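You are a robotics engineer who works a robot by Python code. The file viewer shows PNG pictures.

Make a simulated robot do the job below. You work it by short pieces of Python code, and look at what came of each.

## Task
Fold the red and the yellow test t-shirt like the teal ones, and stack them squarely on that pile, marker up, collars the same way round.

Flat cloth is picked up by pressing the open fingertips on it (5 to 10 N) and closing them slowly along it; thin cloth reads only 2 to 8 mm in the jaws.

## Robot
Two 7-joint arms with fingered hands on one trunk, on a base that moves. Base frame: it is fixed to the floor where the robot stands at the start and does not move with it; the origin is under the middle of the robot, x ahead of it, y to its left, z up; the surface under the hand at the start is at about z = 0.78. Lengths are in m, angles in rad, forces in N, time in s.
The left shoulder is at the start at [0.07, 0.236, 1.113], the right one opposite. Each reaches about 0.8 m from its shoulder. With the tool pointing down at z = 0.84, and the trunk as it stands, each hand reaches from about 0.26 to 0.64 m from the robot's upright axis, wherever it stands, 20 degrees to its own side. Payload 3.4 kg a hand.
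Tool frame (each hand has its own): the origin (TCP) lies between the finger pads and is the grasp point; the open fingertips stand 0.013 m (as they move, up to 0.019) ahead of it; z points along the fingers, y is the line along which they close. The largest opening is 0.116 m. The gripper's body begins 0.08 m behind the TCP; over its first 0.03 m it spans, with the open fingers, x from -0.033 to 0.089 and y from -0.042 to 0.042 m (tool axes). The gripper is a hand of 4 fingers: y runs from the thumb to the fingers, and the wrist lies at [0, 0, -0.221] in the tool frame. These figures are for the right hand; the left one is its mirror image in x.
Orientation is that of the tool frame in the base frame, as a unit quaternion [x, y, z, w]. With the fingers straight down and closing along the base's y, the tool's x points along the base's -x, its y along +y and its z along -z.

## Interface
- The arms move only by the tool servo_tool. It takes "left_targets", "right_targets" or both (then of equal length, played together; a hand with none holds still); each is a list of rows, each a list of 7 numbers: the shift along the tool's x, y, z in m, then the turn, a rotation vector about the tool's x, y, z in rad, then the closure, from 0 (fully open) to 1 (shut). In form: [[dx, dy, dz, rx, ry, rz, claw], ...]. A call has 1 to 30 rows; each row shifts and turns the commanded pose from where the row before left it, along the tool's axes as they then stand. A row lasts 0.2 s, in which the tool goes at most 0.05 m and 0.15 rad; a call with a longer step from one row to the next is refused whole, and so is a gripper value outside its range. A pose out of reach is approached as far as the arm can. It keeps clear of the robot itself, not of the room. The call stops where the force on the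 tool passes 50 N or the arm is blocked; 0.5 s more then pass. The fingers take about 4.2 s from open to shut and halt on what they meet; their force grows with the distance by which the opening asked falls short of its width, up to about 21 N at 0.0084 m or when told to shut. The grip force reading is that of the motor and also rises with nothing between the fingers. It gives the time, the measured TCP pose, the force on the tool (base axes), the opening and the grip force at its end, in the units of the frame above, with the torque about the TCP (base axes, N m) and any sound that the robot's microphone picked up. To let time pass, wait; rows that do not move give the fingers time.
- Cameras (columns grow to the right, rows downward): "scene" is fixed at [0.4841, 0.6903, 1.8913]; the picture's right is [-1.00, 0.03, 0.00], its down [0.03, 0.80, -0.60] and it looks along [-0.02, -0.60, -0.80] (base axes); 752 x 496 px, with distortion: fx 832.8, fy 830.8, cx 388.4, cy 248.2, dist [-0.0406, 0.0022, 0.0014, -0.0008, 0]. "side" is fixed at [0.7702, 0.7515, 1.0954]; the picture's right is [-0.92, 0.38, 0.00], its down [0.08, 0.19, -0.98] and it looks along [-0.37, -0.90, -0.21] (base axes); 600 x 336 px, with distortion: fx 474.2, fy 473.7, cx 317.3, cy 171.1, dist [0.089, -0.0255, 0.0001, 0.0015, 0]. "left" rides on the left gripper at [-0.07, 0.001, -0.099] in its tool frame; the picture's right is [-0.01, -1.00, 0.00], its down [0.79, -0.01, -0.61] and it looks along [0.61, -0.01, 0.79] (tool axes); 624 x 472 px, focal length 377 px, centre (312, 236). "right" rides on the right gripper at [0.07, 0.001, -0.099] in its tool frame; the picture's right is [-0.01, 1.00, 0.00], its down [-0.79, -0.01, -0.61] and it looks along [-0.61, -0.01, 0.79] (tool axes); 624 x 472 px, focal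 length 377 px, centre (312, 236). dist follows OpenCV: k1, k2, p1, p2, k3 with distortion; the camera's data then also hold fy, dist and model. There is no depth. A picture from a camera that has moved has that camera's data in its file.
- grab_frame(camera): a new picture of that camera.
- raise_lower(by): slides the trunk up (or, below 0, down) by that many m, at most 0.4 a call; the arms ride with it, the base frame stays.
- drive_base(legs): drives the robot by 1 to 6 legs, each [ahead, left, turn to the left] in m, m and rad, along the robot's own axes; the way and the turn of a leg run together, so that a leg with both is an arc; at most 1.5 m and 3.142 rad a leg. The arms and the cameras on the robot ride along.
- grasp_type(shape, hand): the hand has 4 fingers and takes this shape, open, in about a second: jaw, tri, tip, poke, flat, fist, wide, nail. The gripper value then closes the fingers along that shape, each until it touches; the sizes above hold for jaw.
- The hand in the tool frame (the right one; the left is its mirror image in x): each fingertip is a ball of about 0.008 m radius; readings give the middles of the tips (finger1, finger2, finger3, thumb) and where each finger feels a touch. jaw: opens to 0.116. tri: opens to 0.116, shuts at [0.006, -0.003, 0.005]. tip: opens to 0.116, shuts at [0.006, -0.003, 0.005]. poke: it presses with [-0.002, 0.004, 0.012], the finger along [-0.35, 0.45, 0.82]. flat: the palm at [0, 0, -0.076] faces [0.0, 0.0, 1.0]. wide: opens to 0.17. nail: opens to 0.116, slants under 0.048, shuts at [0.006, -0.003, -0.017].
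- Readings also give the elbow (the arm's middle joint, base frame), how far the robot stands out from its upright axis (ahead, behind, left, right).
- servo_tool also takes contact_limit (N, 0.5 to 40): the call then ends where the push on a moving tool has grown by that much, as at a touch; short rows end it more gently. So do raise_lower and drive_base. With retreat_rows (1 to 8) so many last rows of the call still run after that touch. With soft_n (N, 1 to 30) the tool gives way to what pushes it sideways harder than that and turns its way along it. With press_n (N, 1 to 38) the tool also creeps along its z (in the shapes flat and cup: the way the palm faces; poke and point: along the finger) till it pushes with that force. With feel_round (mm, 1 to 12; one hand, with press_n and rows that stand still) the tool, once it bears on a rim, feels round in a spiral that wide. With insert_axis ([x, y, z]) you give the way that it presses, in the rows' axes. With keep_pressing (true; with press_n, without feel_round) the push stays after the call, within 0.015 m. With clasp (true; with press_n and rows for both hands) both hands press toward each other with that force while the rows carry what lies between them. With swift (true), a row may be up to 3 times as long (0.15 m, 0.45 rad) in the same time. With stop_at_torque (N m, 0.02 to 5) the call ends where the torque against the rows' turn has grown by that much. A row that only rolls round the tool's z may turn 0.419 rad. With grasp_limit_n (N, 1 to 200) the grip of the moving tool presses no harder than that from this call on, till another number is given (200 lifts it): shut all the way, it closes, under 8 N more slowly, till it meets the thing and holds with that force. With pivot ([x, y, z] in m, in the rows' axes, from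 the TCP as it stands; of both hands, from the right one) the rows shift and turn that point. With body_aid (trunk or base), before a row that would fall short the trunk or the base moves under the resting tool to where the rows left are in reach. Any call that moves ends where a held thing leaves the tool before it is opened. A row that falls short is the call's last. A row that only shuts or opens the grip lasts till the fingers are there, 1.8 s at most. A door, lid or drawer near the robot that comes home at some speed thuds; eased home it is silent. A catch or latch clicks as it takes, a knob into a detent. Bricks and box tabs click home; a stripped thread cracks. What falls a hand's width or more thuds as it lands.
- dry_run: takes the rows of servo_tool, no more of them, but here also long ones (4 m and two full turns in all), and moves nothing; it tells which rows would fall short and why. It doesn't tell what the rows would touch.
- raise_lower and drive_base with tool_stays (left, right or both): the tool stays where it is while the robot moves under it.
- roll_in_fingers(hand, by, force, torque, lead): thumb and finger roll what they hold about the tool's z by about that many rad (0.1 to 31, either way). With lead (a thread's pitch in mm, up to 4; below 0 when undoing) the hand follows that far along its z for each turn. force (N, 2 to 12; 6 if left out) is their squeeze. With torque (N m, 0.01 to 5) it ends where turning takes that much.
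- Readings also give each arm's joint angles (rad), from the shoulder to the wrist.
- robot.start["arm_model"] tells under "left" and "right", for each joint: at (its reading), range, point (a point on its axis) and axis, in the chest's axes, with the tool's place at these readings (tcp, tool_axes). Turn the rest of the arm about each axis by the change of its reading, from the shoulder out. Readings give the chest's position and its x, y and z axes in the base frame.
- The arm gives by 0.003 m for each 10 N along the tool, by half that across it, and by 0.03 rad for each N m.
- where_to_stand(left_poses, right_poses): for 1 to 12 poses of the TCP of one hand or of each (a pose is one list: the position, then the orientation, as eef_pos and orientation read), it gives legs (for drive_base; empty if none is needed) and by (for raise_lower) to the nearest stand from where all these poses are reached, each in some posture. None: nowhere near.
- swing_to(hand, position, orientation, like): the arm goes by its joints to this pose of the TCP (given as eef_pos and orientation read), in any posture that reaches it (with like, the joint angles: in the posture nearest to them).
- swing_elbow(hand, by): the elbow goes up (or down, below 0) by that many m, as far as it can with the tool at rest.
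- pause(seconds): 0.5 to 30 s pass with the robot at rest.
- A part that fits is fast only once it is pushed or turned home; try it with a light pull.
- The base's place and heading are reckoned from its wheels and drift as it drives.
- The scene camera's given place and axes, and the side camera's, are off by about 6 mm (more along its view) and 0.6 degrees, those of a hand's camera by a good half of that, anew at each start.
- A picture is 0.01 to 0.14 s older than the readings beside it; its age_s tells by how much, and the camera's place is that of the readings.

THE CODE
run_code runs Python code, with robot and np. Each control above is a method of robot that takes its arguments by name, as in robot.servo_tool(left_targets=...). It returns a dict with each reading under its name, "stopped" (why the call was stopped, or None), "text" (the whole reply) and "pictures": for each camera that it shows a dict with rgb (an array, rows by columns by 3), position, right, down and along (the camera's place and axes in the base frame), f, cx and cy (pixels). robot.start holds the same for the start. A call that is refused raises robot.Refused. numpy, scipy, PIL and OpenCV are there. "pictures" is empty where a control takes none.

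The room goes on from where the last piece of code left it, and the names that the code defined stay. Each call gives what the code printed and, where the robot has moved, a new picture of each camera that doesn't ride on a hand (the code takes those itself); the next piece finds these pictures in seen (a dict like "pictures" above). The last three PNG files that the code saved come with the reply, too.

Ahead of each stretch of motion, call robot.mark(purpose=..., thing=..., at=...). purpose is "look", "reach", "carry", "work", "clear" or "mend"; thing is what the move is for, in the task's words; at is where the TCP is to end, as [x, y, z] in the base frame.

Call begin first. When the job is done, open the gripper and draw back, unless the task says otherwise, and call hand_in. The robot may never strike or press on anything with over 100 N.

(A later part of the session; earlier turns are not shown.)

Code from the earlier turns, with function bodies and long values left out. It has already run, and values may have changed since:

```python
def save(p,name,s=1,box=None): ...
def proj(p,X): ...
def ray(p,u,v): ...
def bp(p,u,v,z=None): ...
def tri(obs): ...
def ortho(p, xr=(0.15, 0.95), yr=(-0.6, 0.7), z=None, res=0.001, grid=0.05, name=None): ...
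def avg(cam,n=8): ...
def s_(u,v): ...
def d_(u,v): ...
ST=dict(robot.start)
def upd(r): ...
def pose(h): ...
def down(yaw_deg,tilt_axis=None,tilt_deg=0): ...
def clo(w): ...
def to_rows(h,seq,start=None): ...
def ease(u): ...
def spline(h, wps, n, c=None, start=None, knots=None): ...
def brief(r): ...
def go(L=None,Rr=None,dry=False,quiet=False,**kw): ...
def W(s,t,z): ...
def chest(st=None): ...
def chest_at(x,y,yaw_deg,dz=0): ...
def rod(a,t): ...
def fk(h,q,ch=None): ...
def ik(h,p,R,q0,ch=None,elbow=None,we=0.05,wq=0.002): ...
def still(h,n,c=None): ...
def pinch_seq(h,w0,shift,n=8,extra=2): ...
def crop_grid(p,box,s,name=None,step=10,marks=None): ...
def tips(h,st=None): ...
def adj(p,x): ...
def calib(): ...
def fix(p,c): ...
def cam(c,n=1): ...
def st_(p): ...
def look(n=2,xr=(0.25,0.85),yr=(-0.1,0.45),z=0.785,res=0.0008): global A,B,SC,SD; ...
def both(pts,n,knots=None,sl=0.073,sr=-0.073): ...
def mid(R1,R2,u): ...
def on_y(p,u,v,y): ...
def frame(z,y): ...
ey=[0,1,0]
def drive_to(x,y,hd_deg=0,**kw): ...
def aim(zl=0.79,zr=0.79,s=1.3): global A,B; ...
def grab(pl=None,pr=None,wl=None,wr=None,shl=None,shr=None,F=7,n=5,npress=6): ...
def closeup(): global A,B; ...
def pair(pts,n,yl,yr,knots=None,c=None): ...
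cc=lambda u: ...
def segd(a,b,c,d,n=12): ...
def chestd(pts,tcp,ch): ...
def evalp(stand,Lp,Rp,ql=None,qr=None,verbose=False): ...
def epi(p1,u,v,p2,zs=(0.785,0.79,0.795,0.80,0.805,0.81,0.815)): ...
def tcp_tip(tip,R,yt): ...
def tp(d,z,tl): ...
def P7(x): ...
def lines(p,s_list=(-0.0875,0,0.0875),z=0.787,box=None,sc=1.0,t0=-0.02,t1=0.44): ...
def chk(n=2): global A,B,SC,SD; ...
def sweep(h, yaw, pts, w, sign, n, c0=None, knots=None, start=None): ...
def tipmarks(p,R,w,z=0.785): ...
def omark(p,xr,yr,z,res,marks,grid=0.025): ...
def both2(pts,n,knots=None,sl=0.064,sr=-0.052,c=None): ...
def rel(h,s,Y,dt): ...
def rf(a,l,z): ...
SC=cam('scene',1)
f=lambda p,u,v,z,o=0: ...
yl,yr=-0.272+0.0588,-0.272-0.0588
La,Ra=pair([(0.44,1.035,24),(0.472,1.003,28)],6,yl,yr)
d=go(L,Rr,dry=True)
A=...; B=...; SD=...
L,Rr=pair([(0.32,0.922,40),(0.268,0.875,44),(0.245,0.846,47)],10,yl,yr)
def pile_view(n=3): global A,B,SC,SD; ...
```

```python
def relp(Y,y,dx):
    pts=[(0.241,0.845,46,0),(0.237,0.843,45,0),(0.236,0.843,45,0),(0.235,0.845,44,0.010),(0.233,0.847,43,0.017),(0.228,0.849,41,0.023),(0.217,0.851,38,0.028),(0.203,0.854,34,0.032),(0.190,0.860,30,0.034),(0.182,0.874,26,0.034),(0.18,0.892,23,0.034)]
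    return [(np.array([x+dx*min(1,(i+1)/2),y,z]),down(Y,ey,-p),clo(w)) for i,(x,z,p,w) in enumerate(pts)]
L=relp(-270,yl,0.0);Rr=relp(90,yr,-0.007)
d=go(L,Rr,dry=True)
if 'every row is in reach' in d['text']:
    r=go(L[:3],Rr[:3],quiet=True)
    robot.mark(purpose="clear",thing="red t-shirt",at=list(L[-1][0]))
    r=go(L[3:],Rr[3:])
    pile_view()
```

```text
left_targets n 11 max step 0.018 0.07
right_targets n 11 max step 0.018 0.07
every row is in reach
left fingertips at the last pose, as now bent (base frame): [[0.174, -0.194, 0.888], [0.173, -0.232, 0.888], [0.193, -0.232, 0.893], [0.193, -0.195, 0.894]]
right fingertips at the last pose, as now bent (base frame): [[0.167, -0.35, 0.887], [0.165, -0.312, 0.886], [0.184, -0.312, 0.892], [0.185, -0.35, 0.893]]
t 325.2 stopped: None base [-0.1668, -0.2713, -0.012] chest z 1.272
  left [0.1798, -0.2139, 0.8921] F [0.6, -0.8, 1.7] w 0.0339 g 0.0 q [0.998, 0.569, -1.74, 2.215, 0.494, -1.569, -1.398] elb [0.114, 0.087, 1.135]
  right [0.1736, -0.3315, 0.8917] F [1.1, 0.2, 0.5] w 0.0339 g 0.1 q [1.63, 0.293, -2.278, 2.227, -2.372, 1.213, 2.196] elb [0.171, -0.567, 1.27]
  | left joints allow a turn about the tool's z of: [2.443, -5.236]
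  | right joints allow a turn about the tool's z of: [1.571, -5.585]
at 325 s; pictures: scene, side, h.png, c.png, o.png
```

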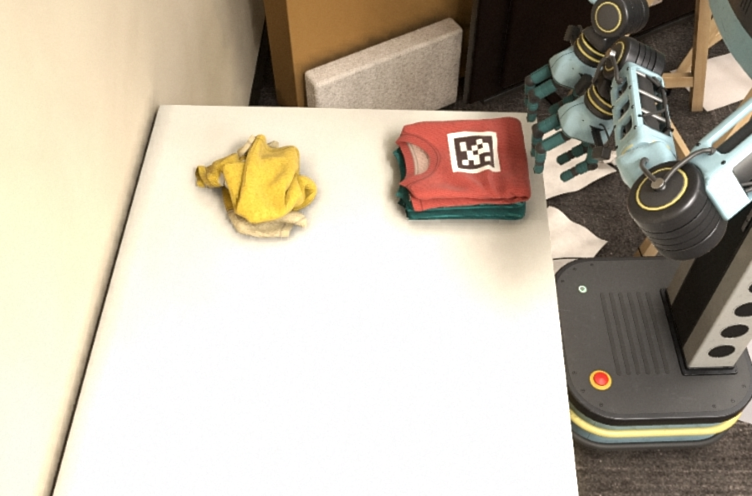

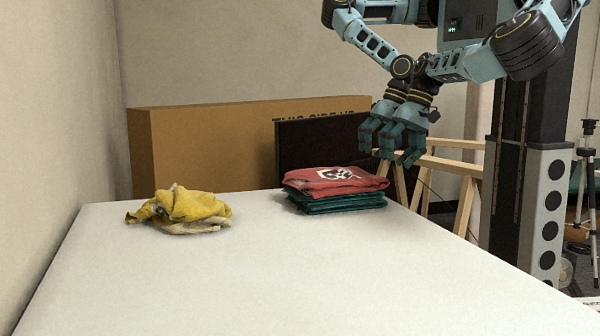

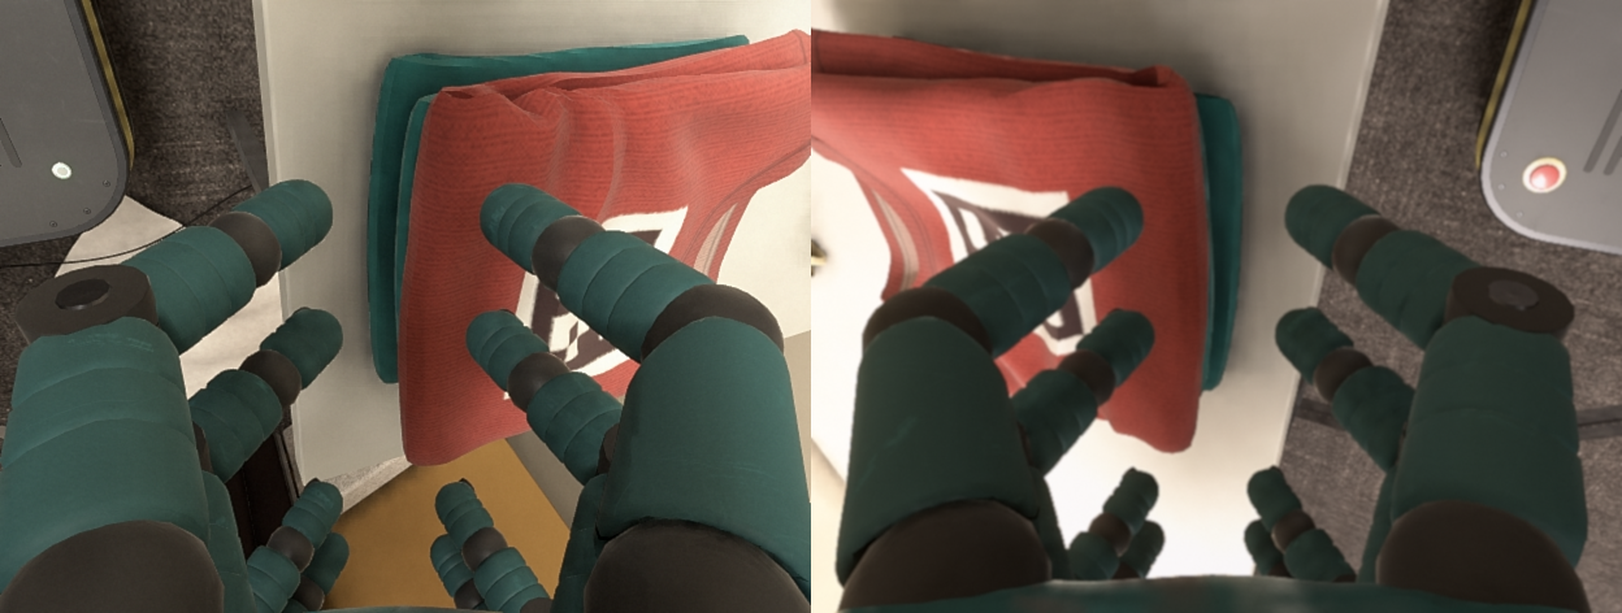

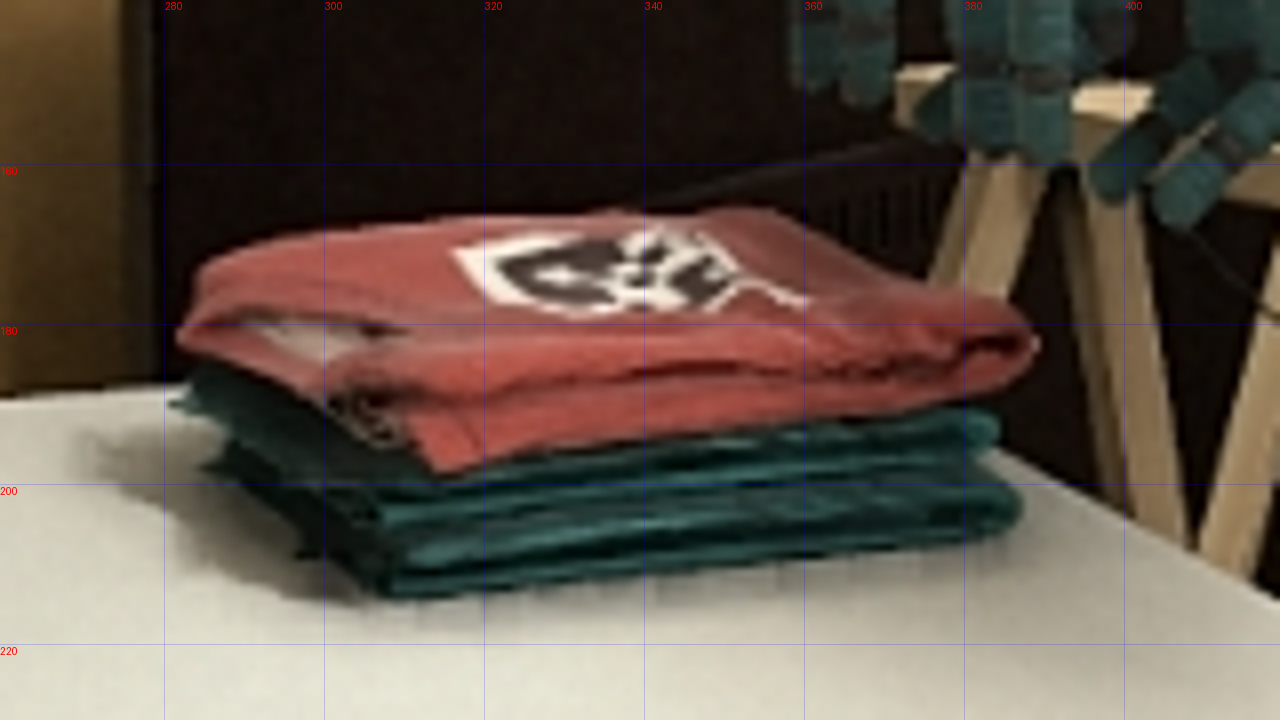

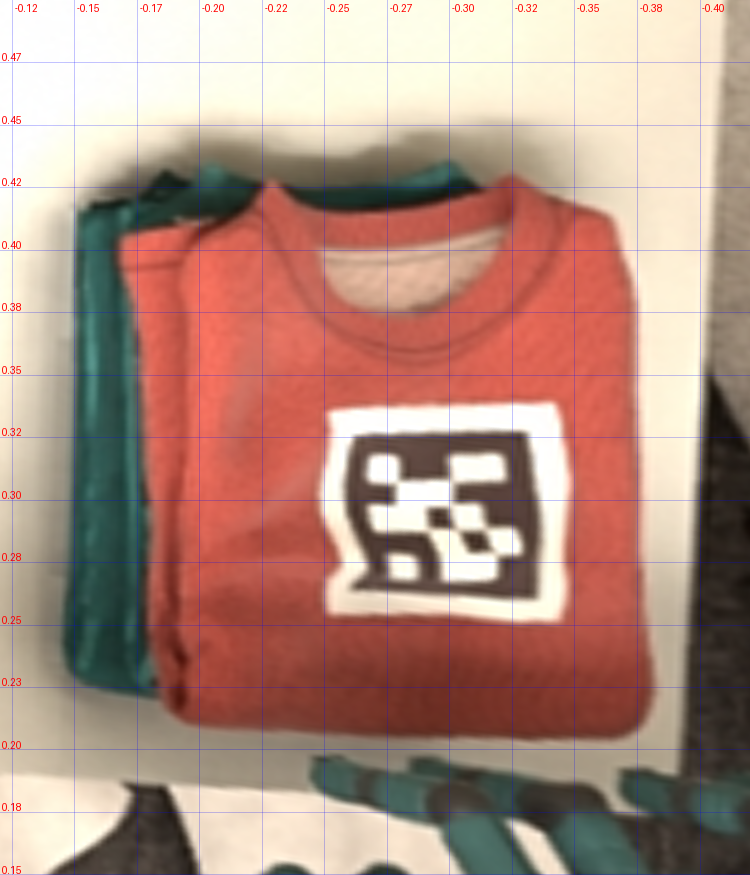

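```python
SC=cam('scene',10);SD=cam('side',10)
crop_grid(SC,(185,125,330,250),8.5,'a.png',step=10)
crop_grid(SD,(115,170,245,245),11,'c.png',step=10)
```

```text
at 325 s; pictures: a.png, c.png
```

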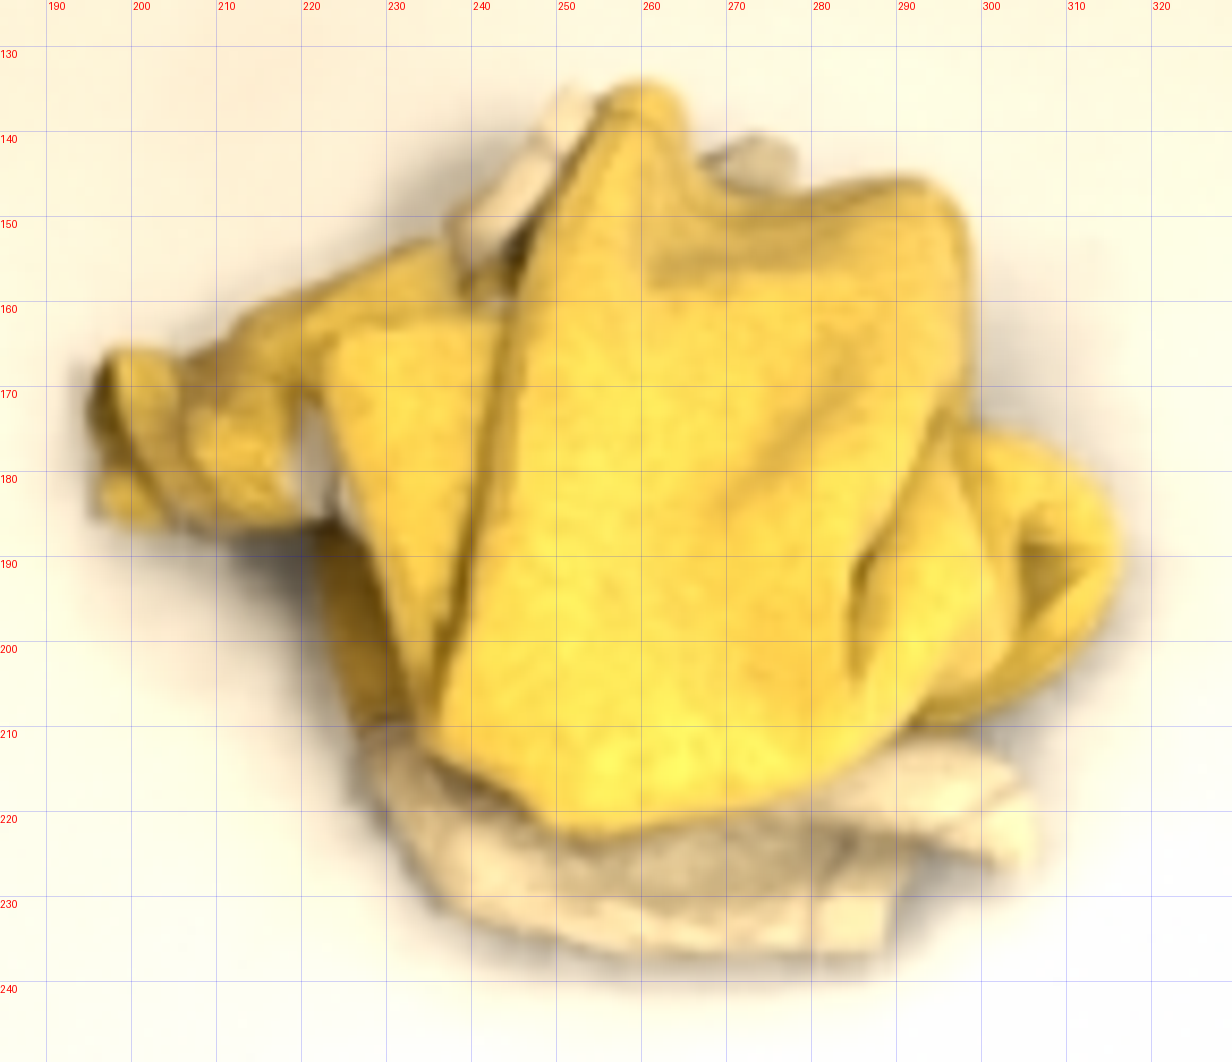

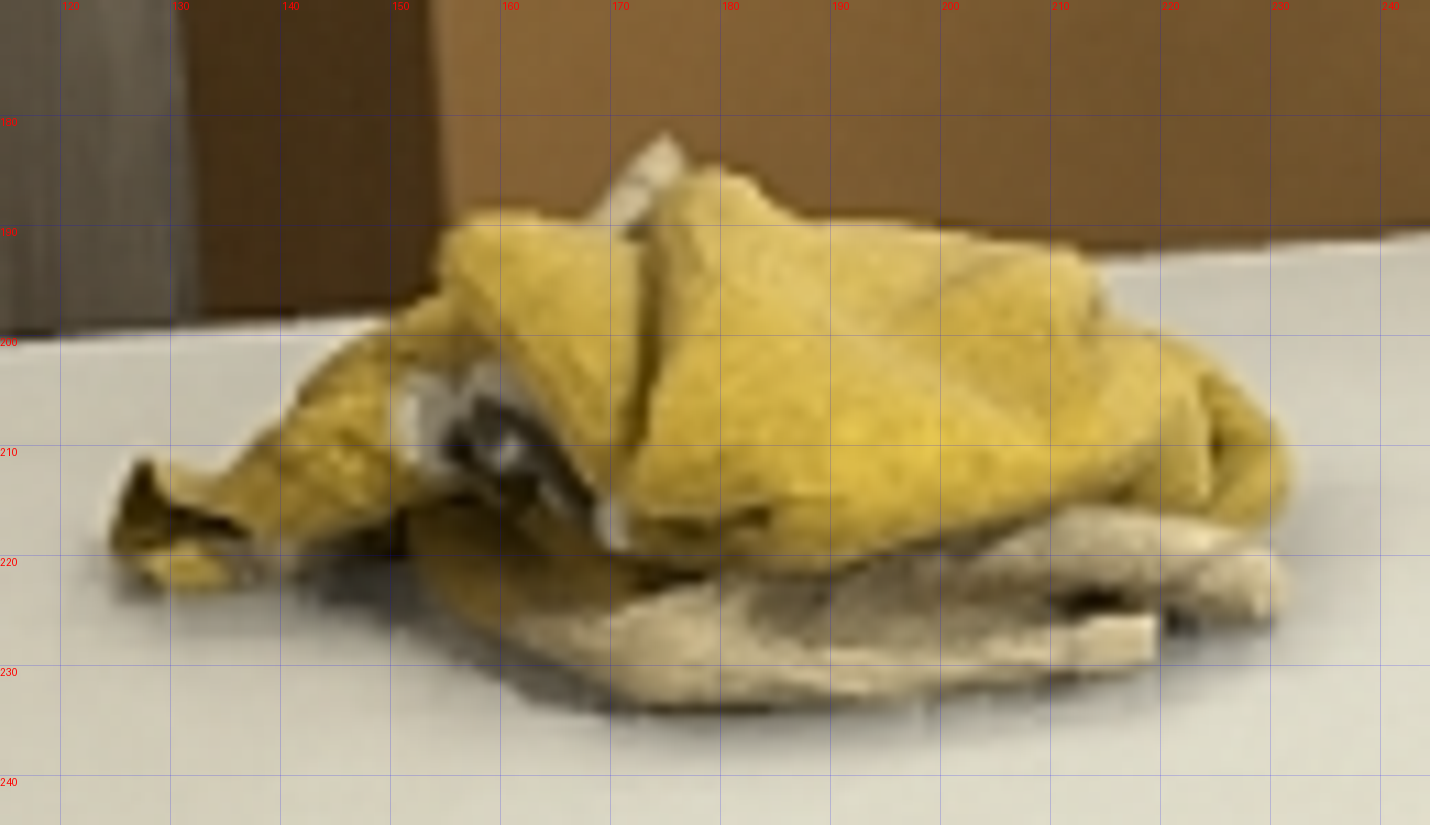

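```python
robot.mark(purpose="reach",thing="yellow t-shirt",at=[0.62,-0.16,0.82])
hd=np.degrees(ST['robot x, y, heading'][2])
L=spline('left',[(rf(0.37,0.04,0.945),down(-270+hd,ey,-14)),(rf(0.46,0.0,0.985),down(-270+hd,ey,-5))],9,c=clo(0.075))
Rr=spline('right',[(rf(0.37,-0.13,0.945),down(90+hd,ey,-14)),(rf(0.50,-0.27,0.985),down(90+hd,ey,-5))],9,c=clo(0.075))
d=go(L,Rr,dry=True)
r=go(L,Rr,quiet=True)
r=upd(robot.drive_base(legs=[[0.05,0.155,0.012],[0.27,0.015,0.0]])); brief(r)
A=cam('left',4);B=cam('right',4)
save(A,'a.png',2.4);save(B,'b.png',2.4)
```

```text
left_targets n 9 max step 0.027 0.063
right_targets n 9 max step 0.049 0.058
every row is in reach
left fingertips at the last pose, as now bent (base frame): [[0.27, -0.257, 0.977], [0.269, -0.295, 0.977], [0.319, -0.296, 0.983], [0.319, -0.259, 0.982]]
right fingertips at the last pose, as now bent (base frame): [[0.305, -0.565, 0.978], [0.305, -0.527, 0.978], [0.355, -0.528, 0.982], [0.355, -0.566, 0.983]]
t 332.0 stopped: None base [0.1419, -0.1007, 0.011] chest z 1.271
  left [0.6021, -0.0958, 0.9838] F [-1.2, -0.7, 1.1] w 0.0741 g 0.0 q [1.225, 0.269, -1.379, 1.611, 1.155, -1.653, -1.859] elb [0.466, 0.187, 1.184]
  right [0.6445, -0.3647, 0.9838] F [0.1, 0.3, 0.7] w 0.0745 g 0.1 q [1.833, 0.96, -2.098, 1.766, -1.546, 1.176, 0.777] elb [0.393, -0.542, 1.303]
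at 332 s; pictures: scene, side, a.png, b.png
```

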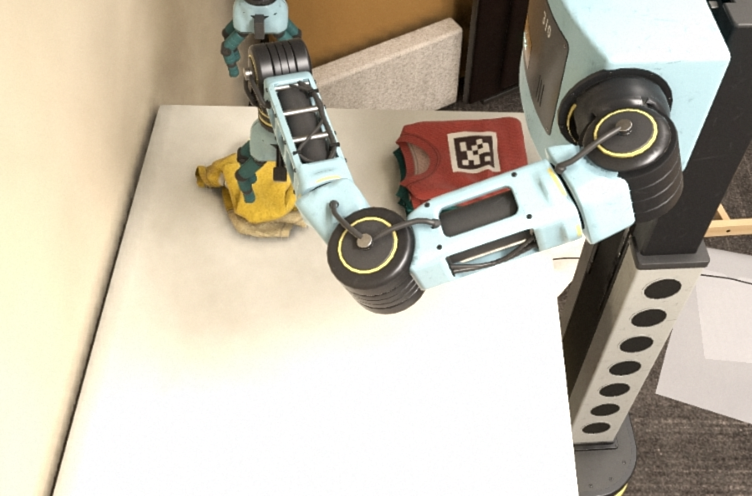

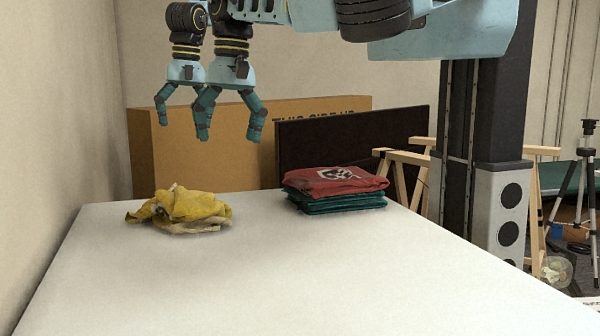

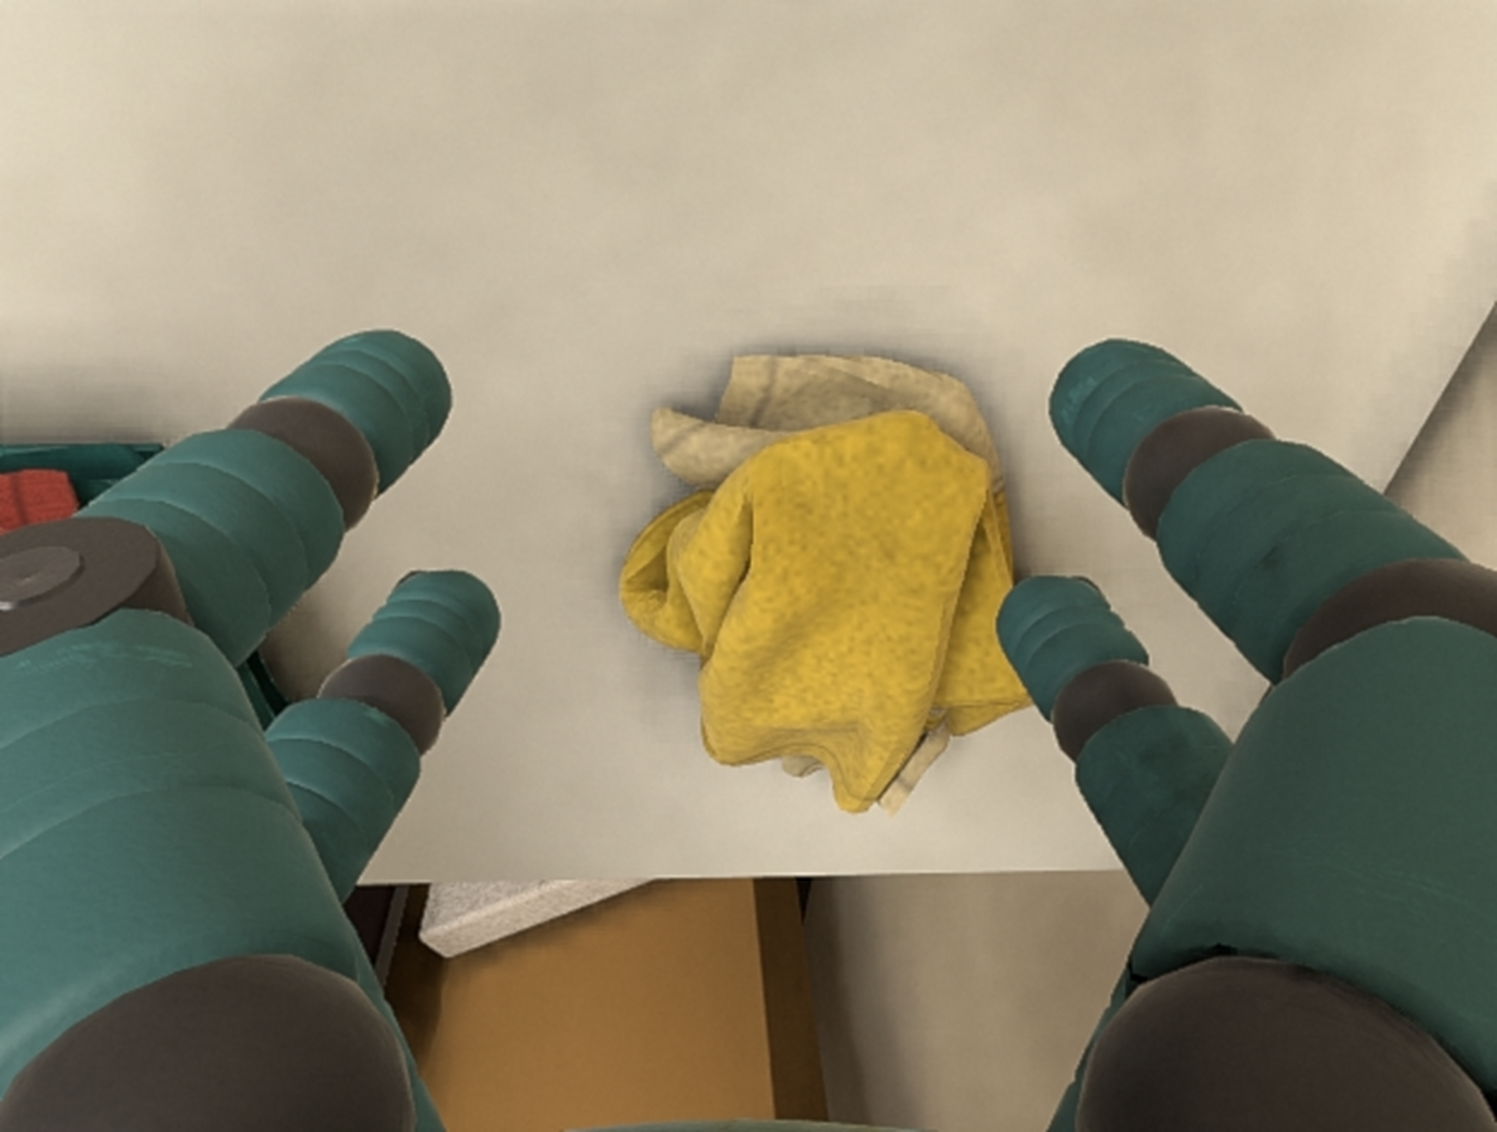

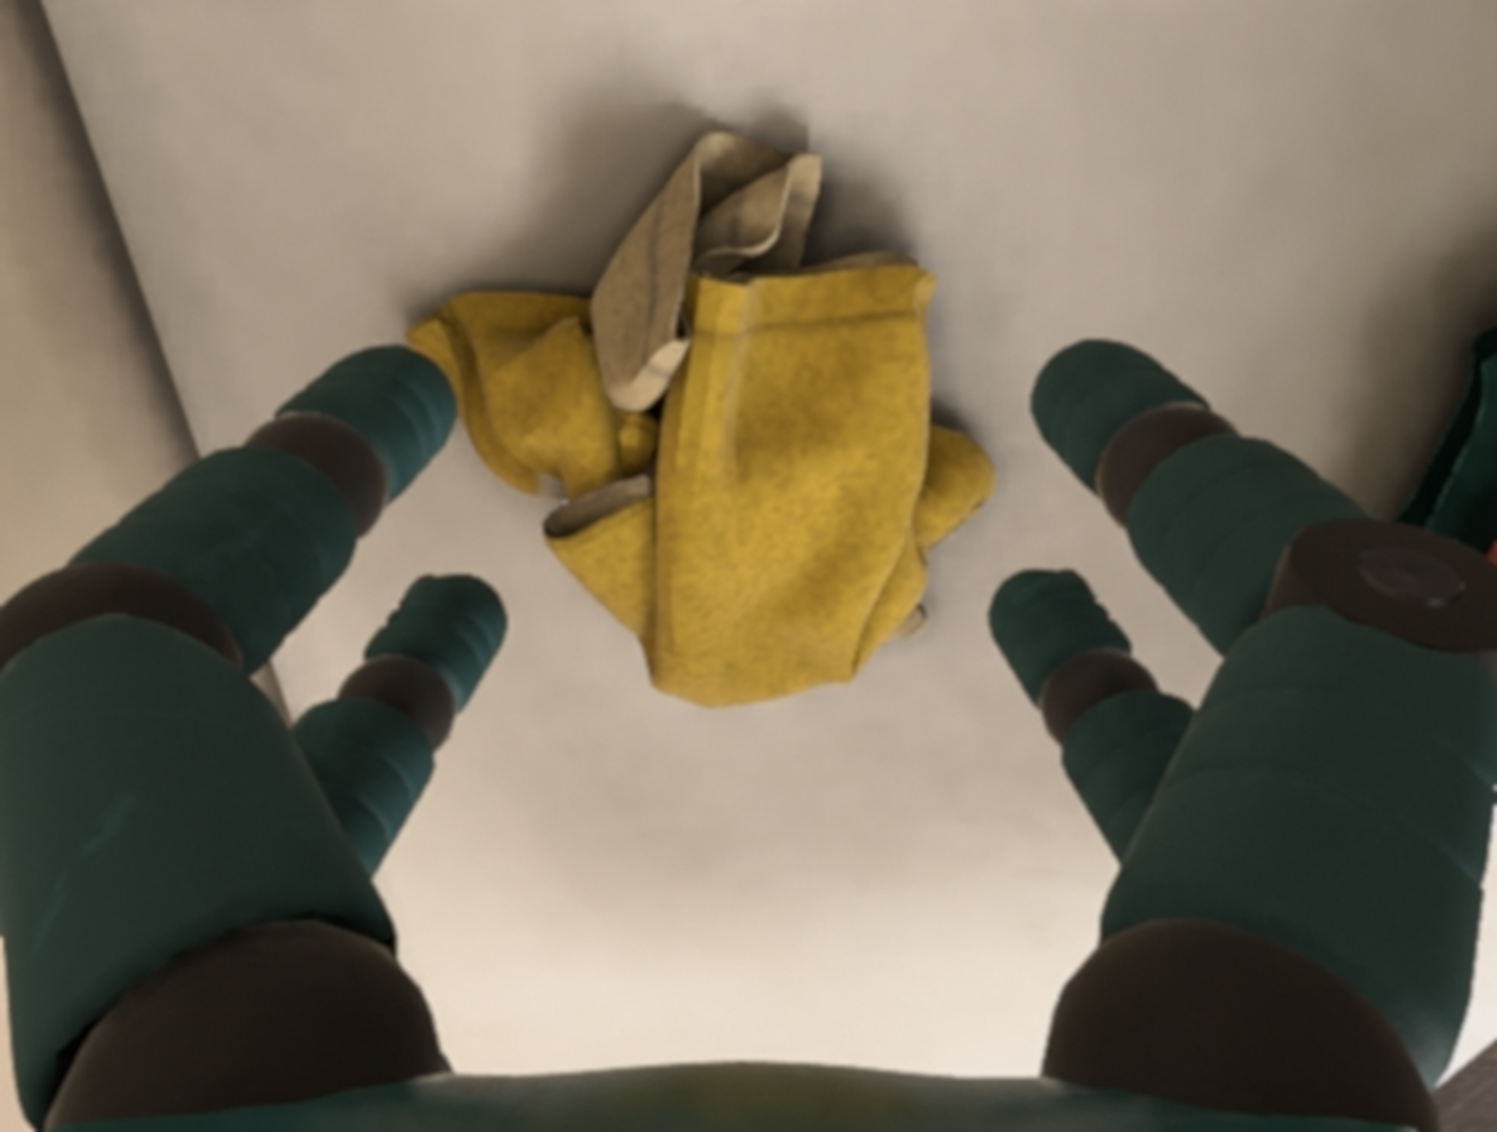

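```python
A=cam('left',8);B=cam('right',8);SD=cam('side',6)
from PIL import ImageFilter, ImageOps
im=crop_grid(B,(160,40,420,240),5.5,None,step=20); im.filter(ImageFilter.UnsharpMask(6,120,2)).save('b.png')
im=crop_grid(A,(250,135,440,345),5.5,None,step=20); im.filter(ImageFilter.UnsharpMask(5,100,2)).save('a.png')
crop_grid(SD,(115,170,245,245),11,'c.png',step=10)
```

```text
at 332 s; pictures: b.png, a.png, c.png
```

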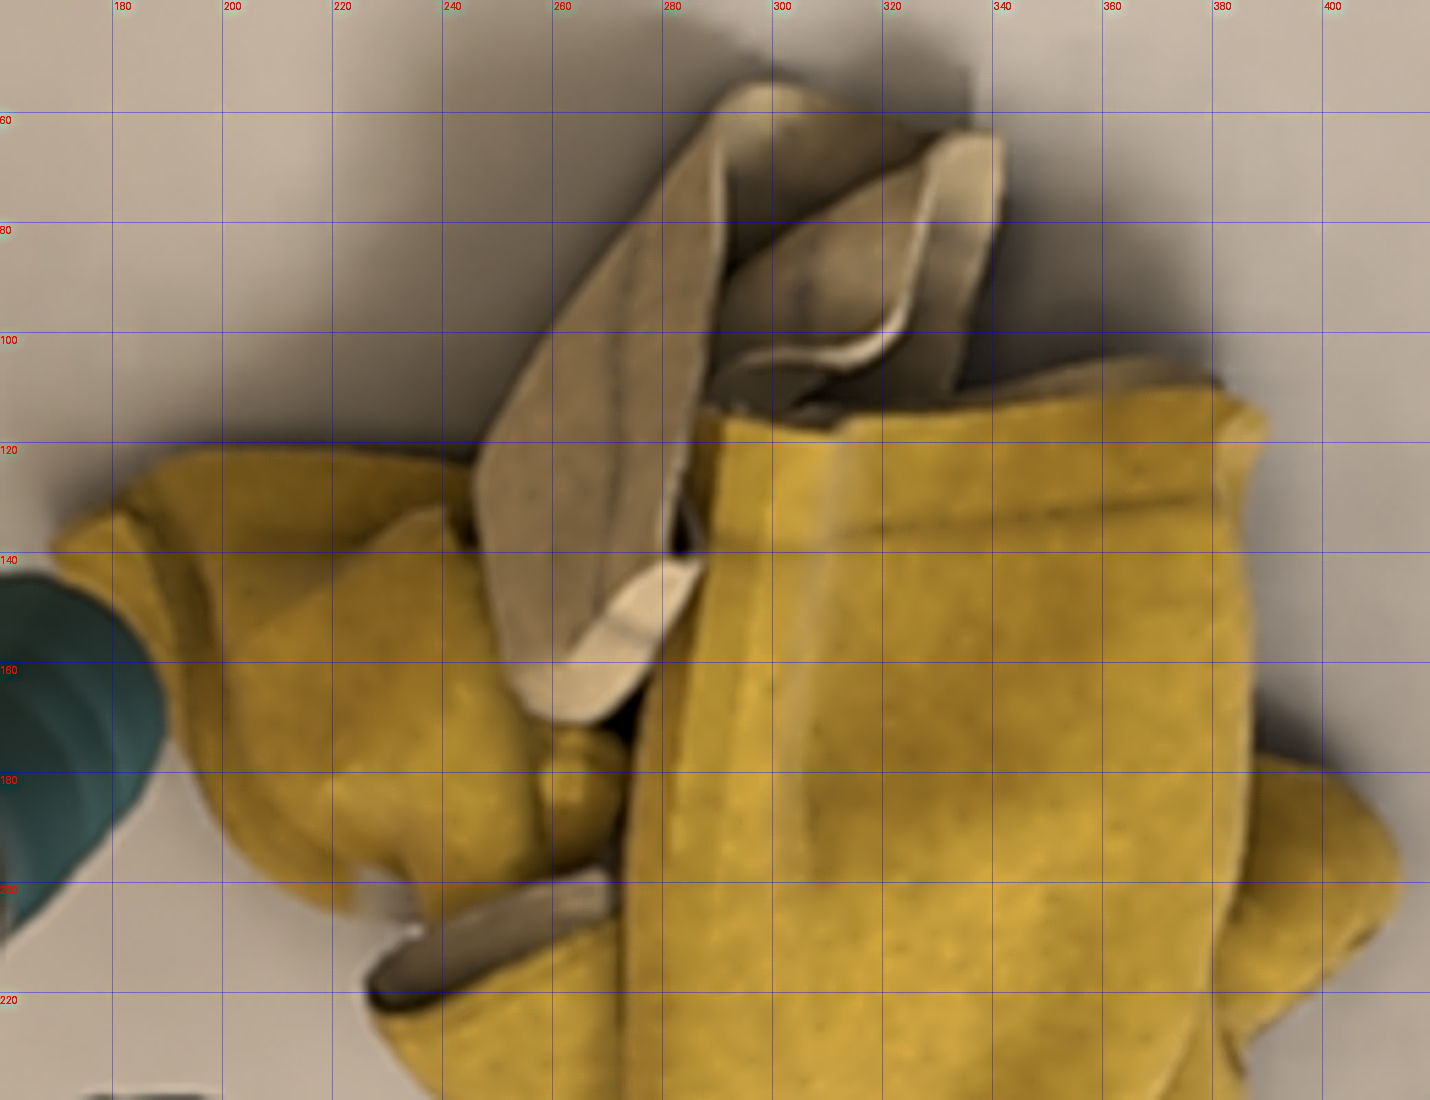

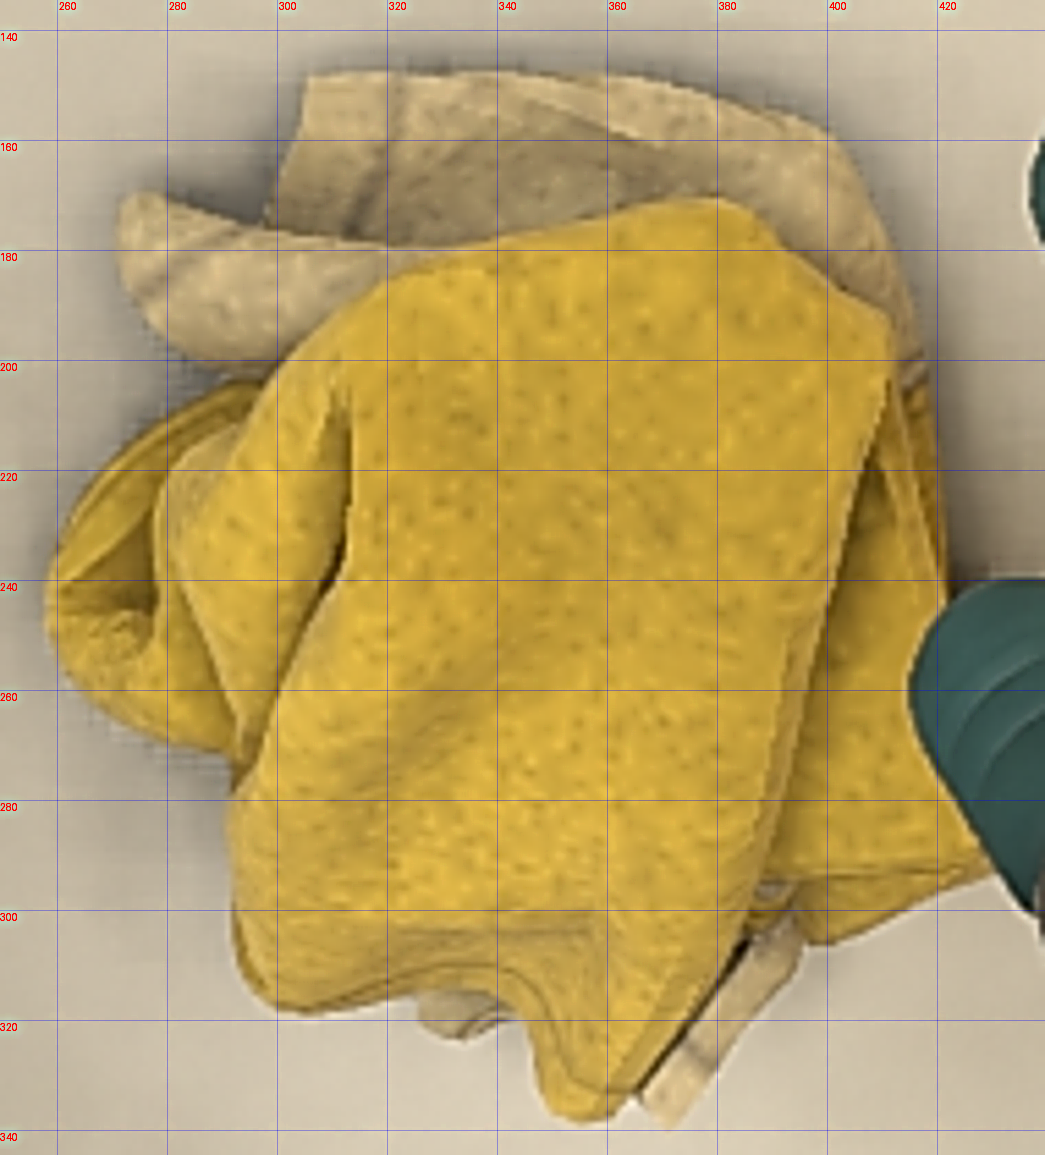

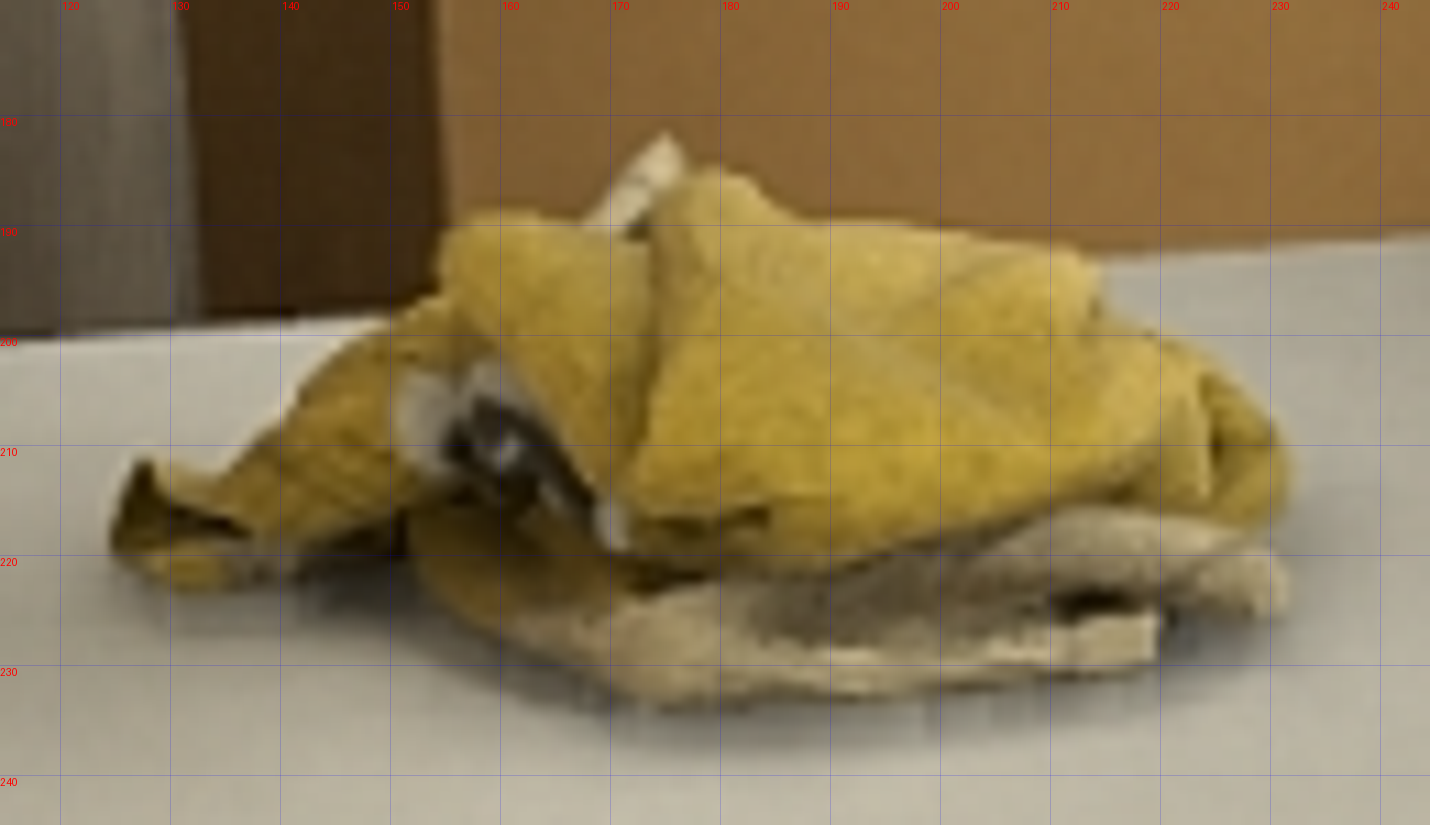

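```python
SC0=SC  # taken before the arm came in the way
for nm,ob in {
 'collar tip':[(B,169,139),(SC0,197.5,166),(SD,127.5,211.5)],
 'seam start':[(B,190,123),(SC0,207,166)],
 'bulge tip':[(B,238,132),(SC0,213,161)],
 'marker corner':[(B,225,198),(SC0,220,171),(SD,152,203.5)],
 'beige tip':[(B,285,143),(A,371,338),(SD,175,182),(SC0,252,135)],
 'beige elbow':[(B,257,168),(A,395,307),(SC0,237.5,150)],
 'loop2':[(B,227,219),(A,432,290),(SC0,223,163),(SD,156,190)],
 'hem corner':[(B,389,115),(A,303,317),(SC0,293,146)],
 'cuffB1':[(A,306,148.5),(SC0,288.5,236),(SD,219.5,227)],
 'cuffA1':[(A,274,170),(SC0,304,226),(SD,231,224)],
 'sleeve bend':[(A,400,158),(SC0,238,232),(SD,170,232)],
 'shoulder1':[(A,418,202),(SC0,227,210),(SD,160,226)],
 'overhang':[(A,380,170.5),(SC0,251,222),(SD,186,221)],
 'overhang2':[(A,411,193),(SC0,235,212),(SD,171.5,215)],
 }.items():
    X,res=tri(ob); print(nm,X,[list(map(float,r)) for r in res])
for u,v in [(200,121),(220,121.5),(245,124),(215,150),(240,160),(230,180)]:
    print('B',u,v); epi(B,u,v,SC0,zs=(0.785,0.795,0.805,0.815,0.825))
```

```text
collar tip [ 0.7786 -0.3091  0.7978] [[0.0, 0.8], [0.1, -0.6], [-0.1, 0.5]]
seam start [ 0.7645 -0.3188  0.7845] [[-1.0, -0.0], [0.5, 0.1]]
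bulge tip [ 0.7367 -0.316   0.7959] [[-19.8, 0.7], [9.0, 1.6]]
marker corner [ 0.731  -0.271   0.8222] [[-1.0, -0.5], [0.7, 0.6], [-0.2, -0.4]]
beige tip [ 0.6766 -0.3322  0.8489] [[-4.2, 0.5], [-1.0, -1.6], [0.2, 0.0], [0.9, -0.8]]
beige elbow [ 0.7007 -0.3063  0.8359] [[-4.3, 0.2], [-0.8, 0.7], [1.4, 0.6]]
loop2 [ 0.7227 -0.2674  0.8498] [[-1.5, 1.6], [-3.4, -1.2], [-0.1, -0.8], [-0.7, 0.3]]
hem corner [ 0.6088 -0.3399  0.8117] [[-7.3, 0.9], [-2.9, -0.8], [1.1, -1.1]]
cuffB1 [ 0.6143 -0.1557  0.7897] [[-0.3, -1.8], [-0.2, -1.2], [0.1, 0.4]]
cuffA1 [ 0.5878 -0.1771  0.7865] [[0.6, -1.1], [0.7, -0.5], [-0.3, 0.1]]
sleeve bend [ 0.7012 -0.1699  0.7853] [[3.8, 0.4], [-1.2, -1.0], [2.9, 1.1]]
shoulder1 [ 0.7211 -0.2132  0.7888] [[-0.4, -0.1], [-0.3, -0.1], [0.1, 0.0]]
overhang [ 0.6753 -0.1711  0.8061] [[-0.0, 0.7], [-0.2, 0.4], [0.2, -0.0]]
overhang2 [ 0.7008 -0.1856  0.8172] [[-0.4, -0.6], [0.0, -0.3], [-0.2, 0.0]]
B 200 121
   [ 0.7545 -0.3211  0.785 ] [213.2 164.9]
   [ 0.7505 -0.3249  0.795 ] [214.7 159.4]
   [ 0.7465 -0.3288  0.805 ] [216.2 154. ]
   [ 0.7426 -0.3326  0.815 ] [217.8 148.4]
   [ 0.7386 -0.3364  0.825 ] [219.3 142.9]
B 220 121.5
   [ 0.7375 -0.3212  0.785 ] [222.7 164.6]
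   [ 0.7341 -0.3251  0.795 ] [224.  159.1]
   [ 0.7307 -0.3289  0.805 ] [225.2 153.7]
   [ 0.7273 -0.3328  0.815 ] [226.5 148.1]
   [ 0.7239 -0.3366  0.825 ] [227.7 142.6]
B 245 124
   [ 0.7167 -0.3199  0.785 ] [234.4 164.9]
   [ 0.714  -0.3238  0.795 ] [235.3 159.4]
   [ 0.7113 -0.3276  0.805 ] [236.2 153.9]
   [ 0.7086 -0.3315  0.815 ] [237.1 148.4]
   [ 0.7059 -0.3354  0.825 ] [238.  142.8]
B 215 150
   [ 0.7457 -0.2956  0.785 ] [216.8 175.5]
   [ 0.742  -0.3003  0.795 ] [218.3 169.6]
   [ 0.7384 -0.305   0.805 ] [219.7 163.8]
   [ 0.7347 -0.3097  0.815 ] [221.1 157.9]
   [ 0.731  -0.3144  0.825 ] [222.6 151.9]
B 240 160
   [ 0.7246 -0.2871  0.785 ] [228.4 178.8]
   [ 0.7216 -0.2921  0.795 ] [229.5 172.8]
   [ 0.7187 -0.2971  0.805 ] [230.6 166.9]
   [ 0.7157 -0.3021  0.815 ] [231.7 160.8]
   [ 0.7127 -0.3071  0.825 ] [232.8 154.8]
B 230 180
   [ 0.7362 -0.2667  0.785 ] [220.8 187.8]
   [ 0.7329 -0.2723  0.795 ] [222.1 181.5]
   [ 0.7295 -0.278   0.805 ] [223.5 175.2]
   [ 0.7261 -0.2837  0.815 ] [224.8 168.9]
   [ 0.7228 -0.2894  0.825 ] [226.2 162.5]
at 332 s; pictures: none, as the robot has not moved
```

```python
gl=np.array([0.657,-0.168,0.802]); gRl=down(-186)
gr=np.array([0.742,-0.313,0.803]); gRr=down(-3)
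L=spline('left',[(np.array([0.635,-0.125,0.91]),down(-222)),(gl+[0,0.028,0.03],gRl),(gl,gRl)],20,c=clo(0.034))
Rr=spline('right',[(np.array([0.70,-0.345,0.935]),down(42)),(gr+[0.003,-0.004,0.07],gRr),(gr,gRr)],20,c=clo(0.036))
d=go(L,Rr,dry=True)
mk=np.vstack([tipmarks(gl,gRl,0.034,0.79),tipmarks(gr,gRr,0.036,0.795)])
save(np.hstack([np.array(crop_grid(A,(250,120,470,345),3.5,step=20,marks=mk))[:700],np.array(crop_grid(B,(150,40,420,240),3.5,step=20,marks=mk))[:700]]),'h.png')
```

```text
left_targets n 20 max step 0.014 0.126
right_targets n 20 max step 0.019 0.147
left hand would fall short: row 19, 20 (row 19: the arm would meet the robot's body; short by 0.011 m and 0.0 rad; the last pose is in reach with the trunk moved by -0.05 m; with body_aid the robot looks for a place from which the rows are in reach)
left fingertips at the last pose, as now bent (base frame): [[0.633, -0.211, 0.798], [0.67, -0.215, 0.798], [0.68, -0.126, 0.799], [0.643, -0.121, 0.798]]
right fingertips at the last pose, as now bent (base frame): [[0.725, -0.267, 0.799], [0.763, -0.269, 0.799], [0.758, -0.359, 0.799], [0.72, -0.358, 0.8]]
at 332 s; pictures: scene, side, h.png
```

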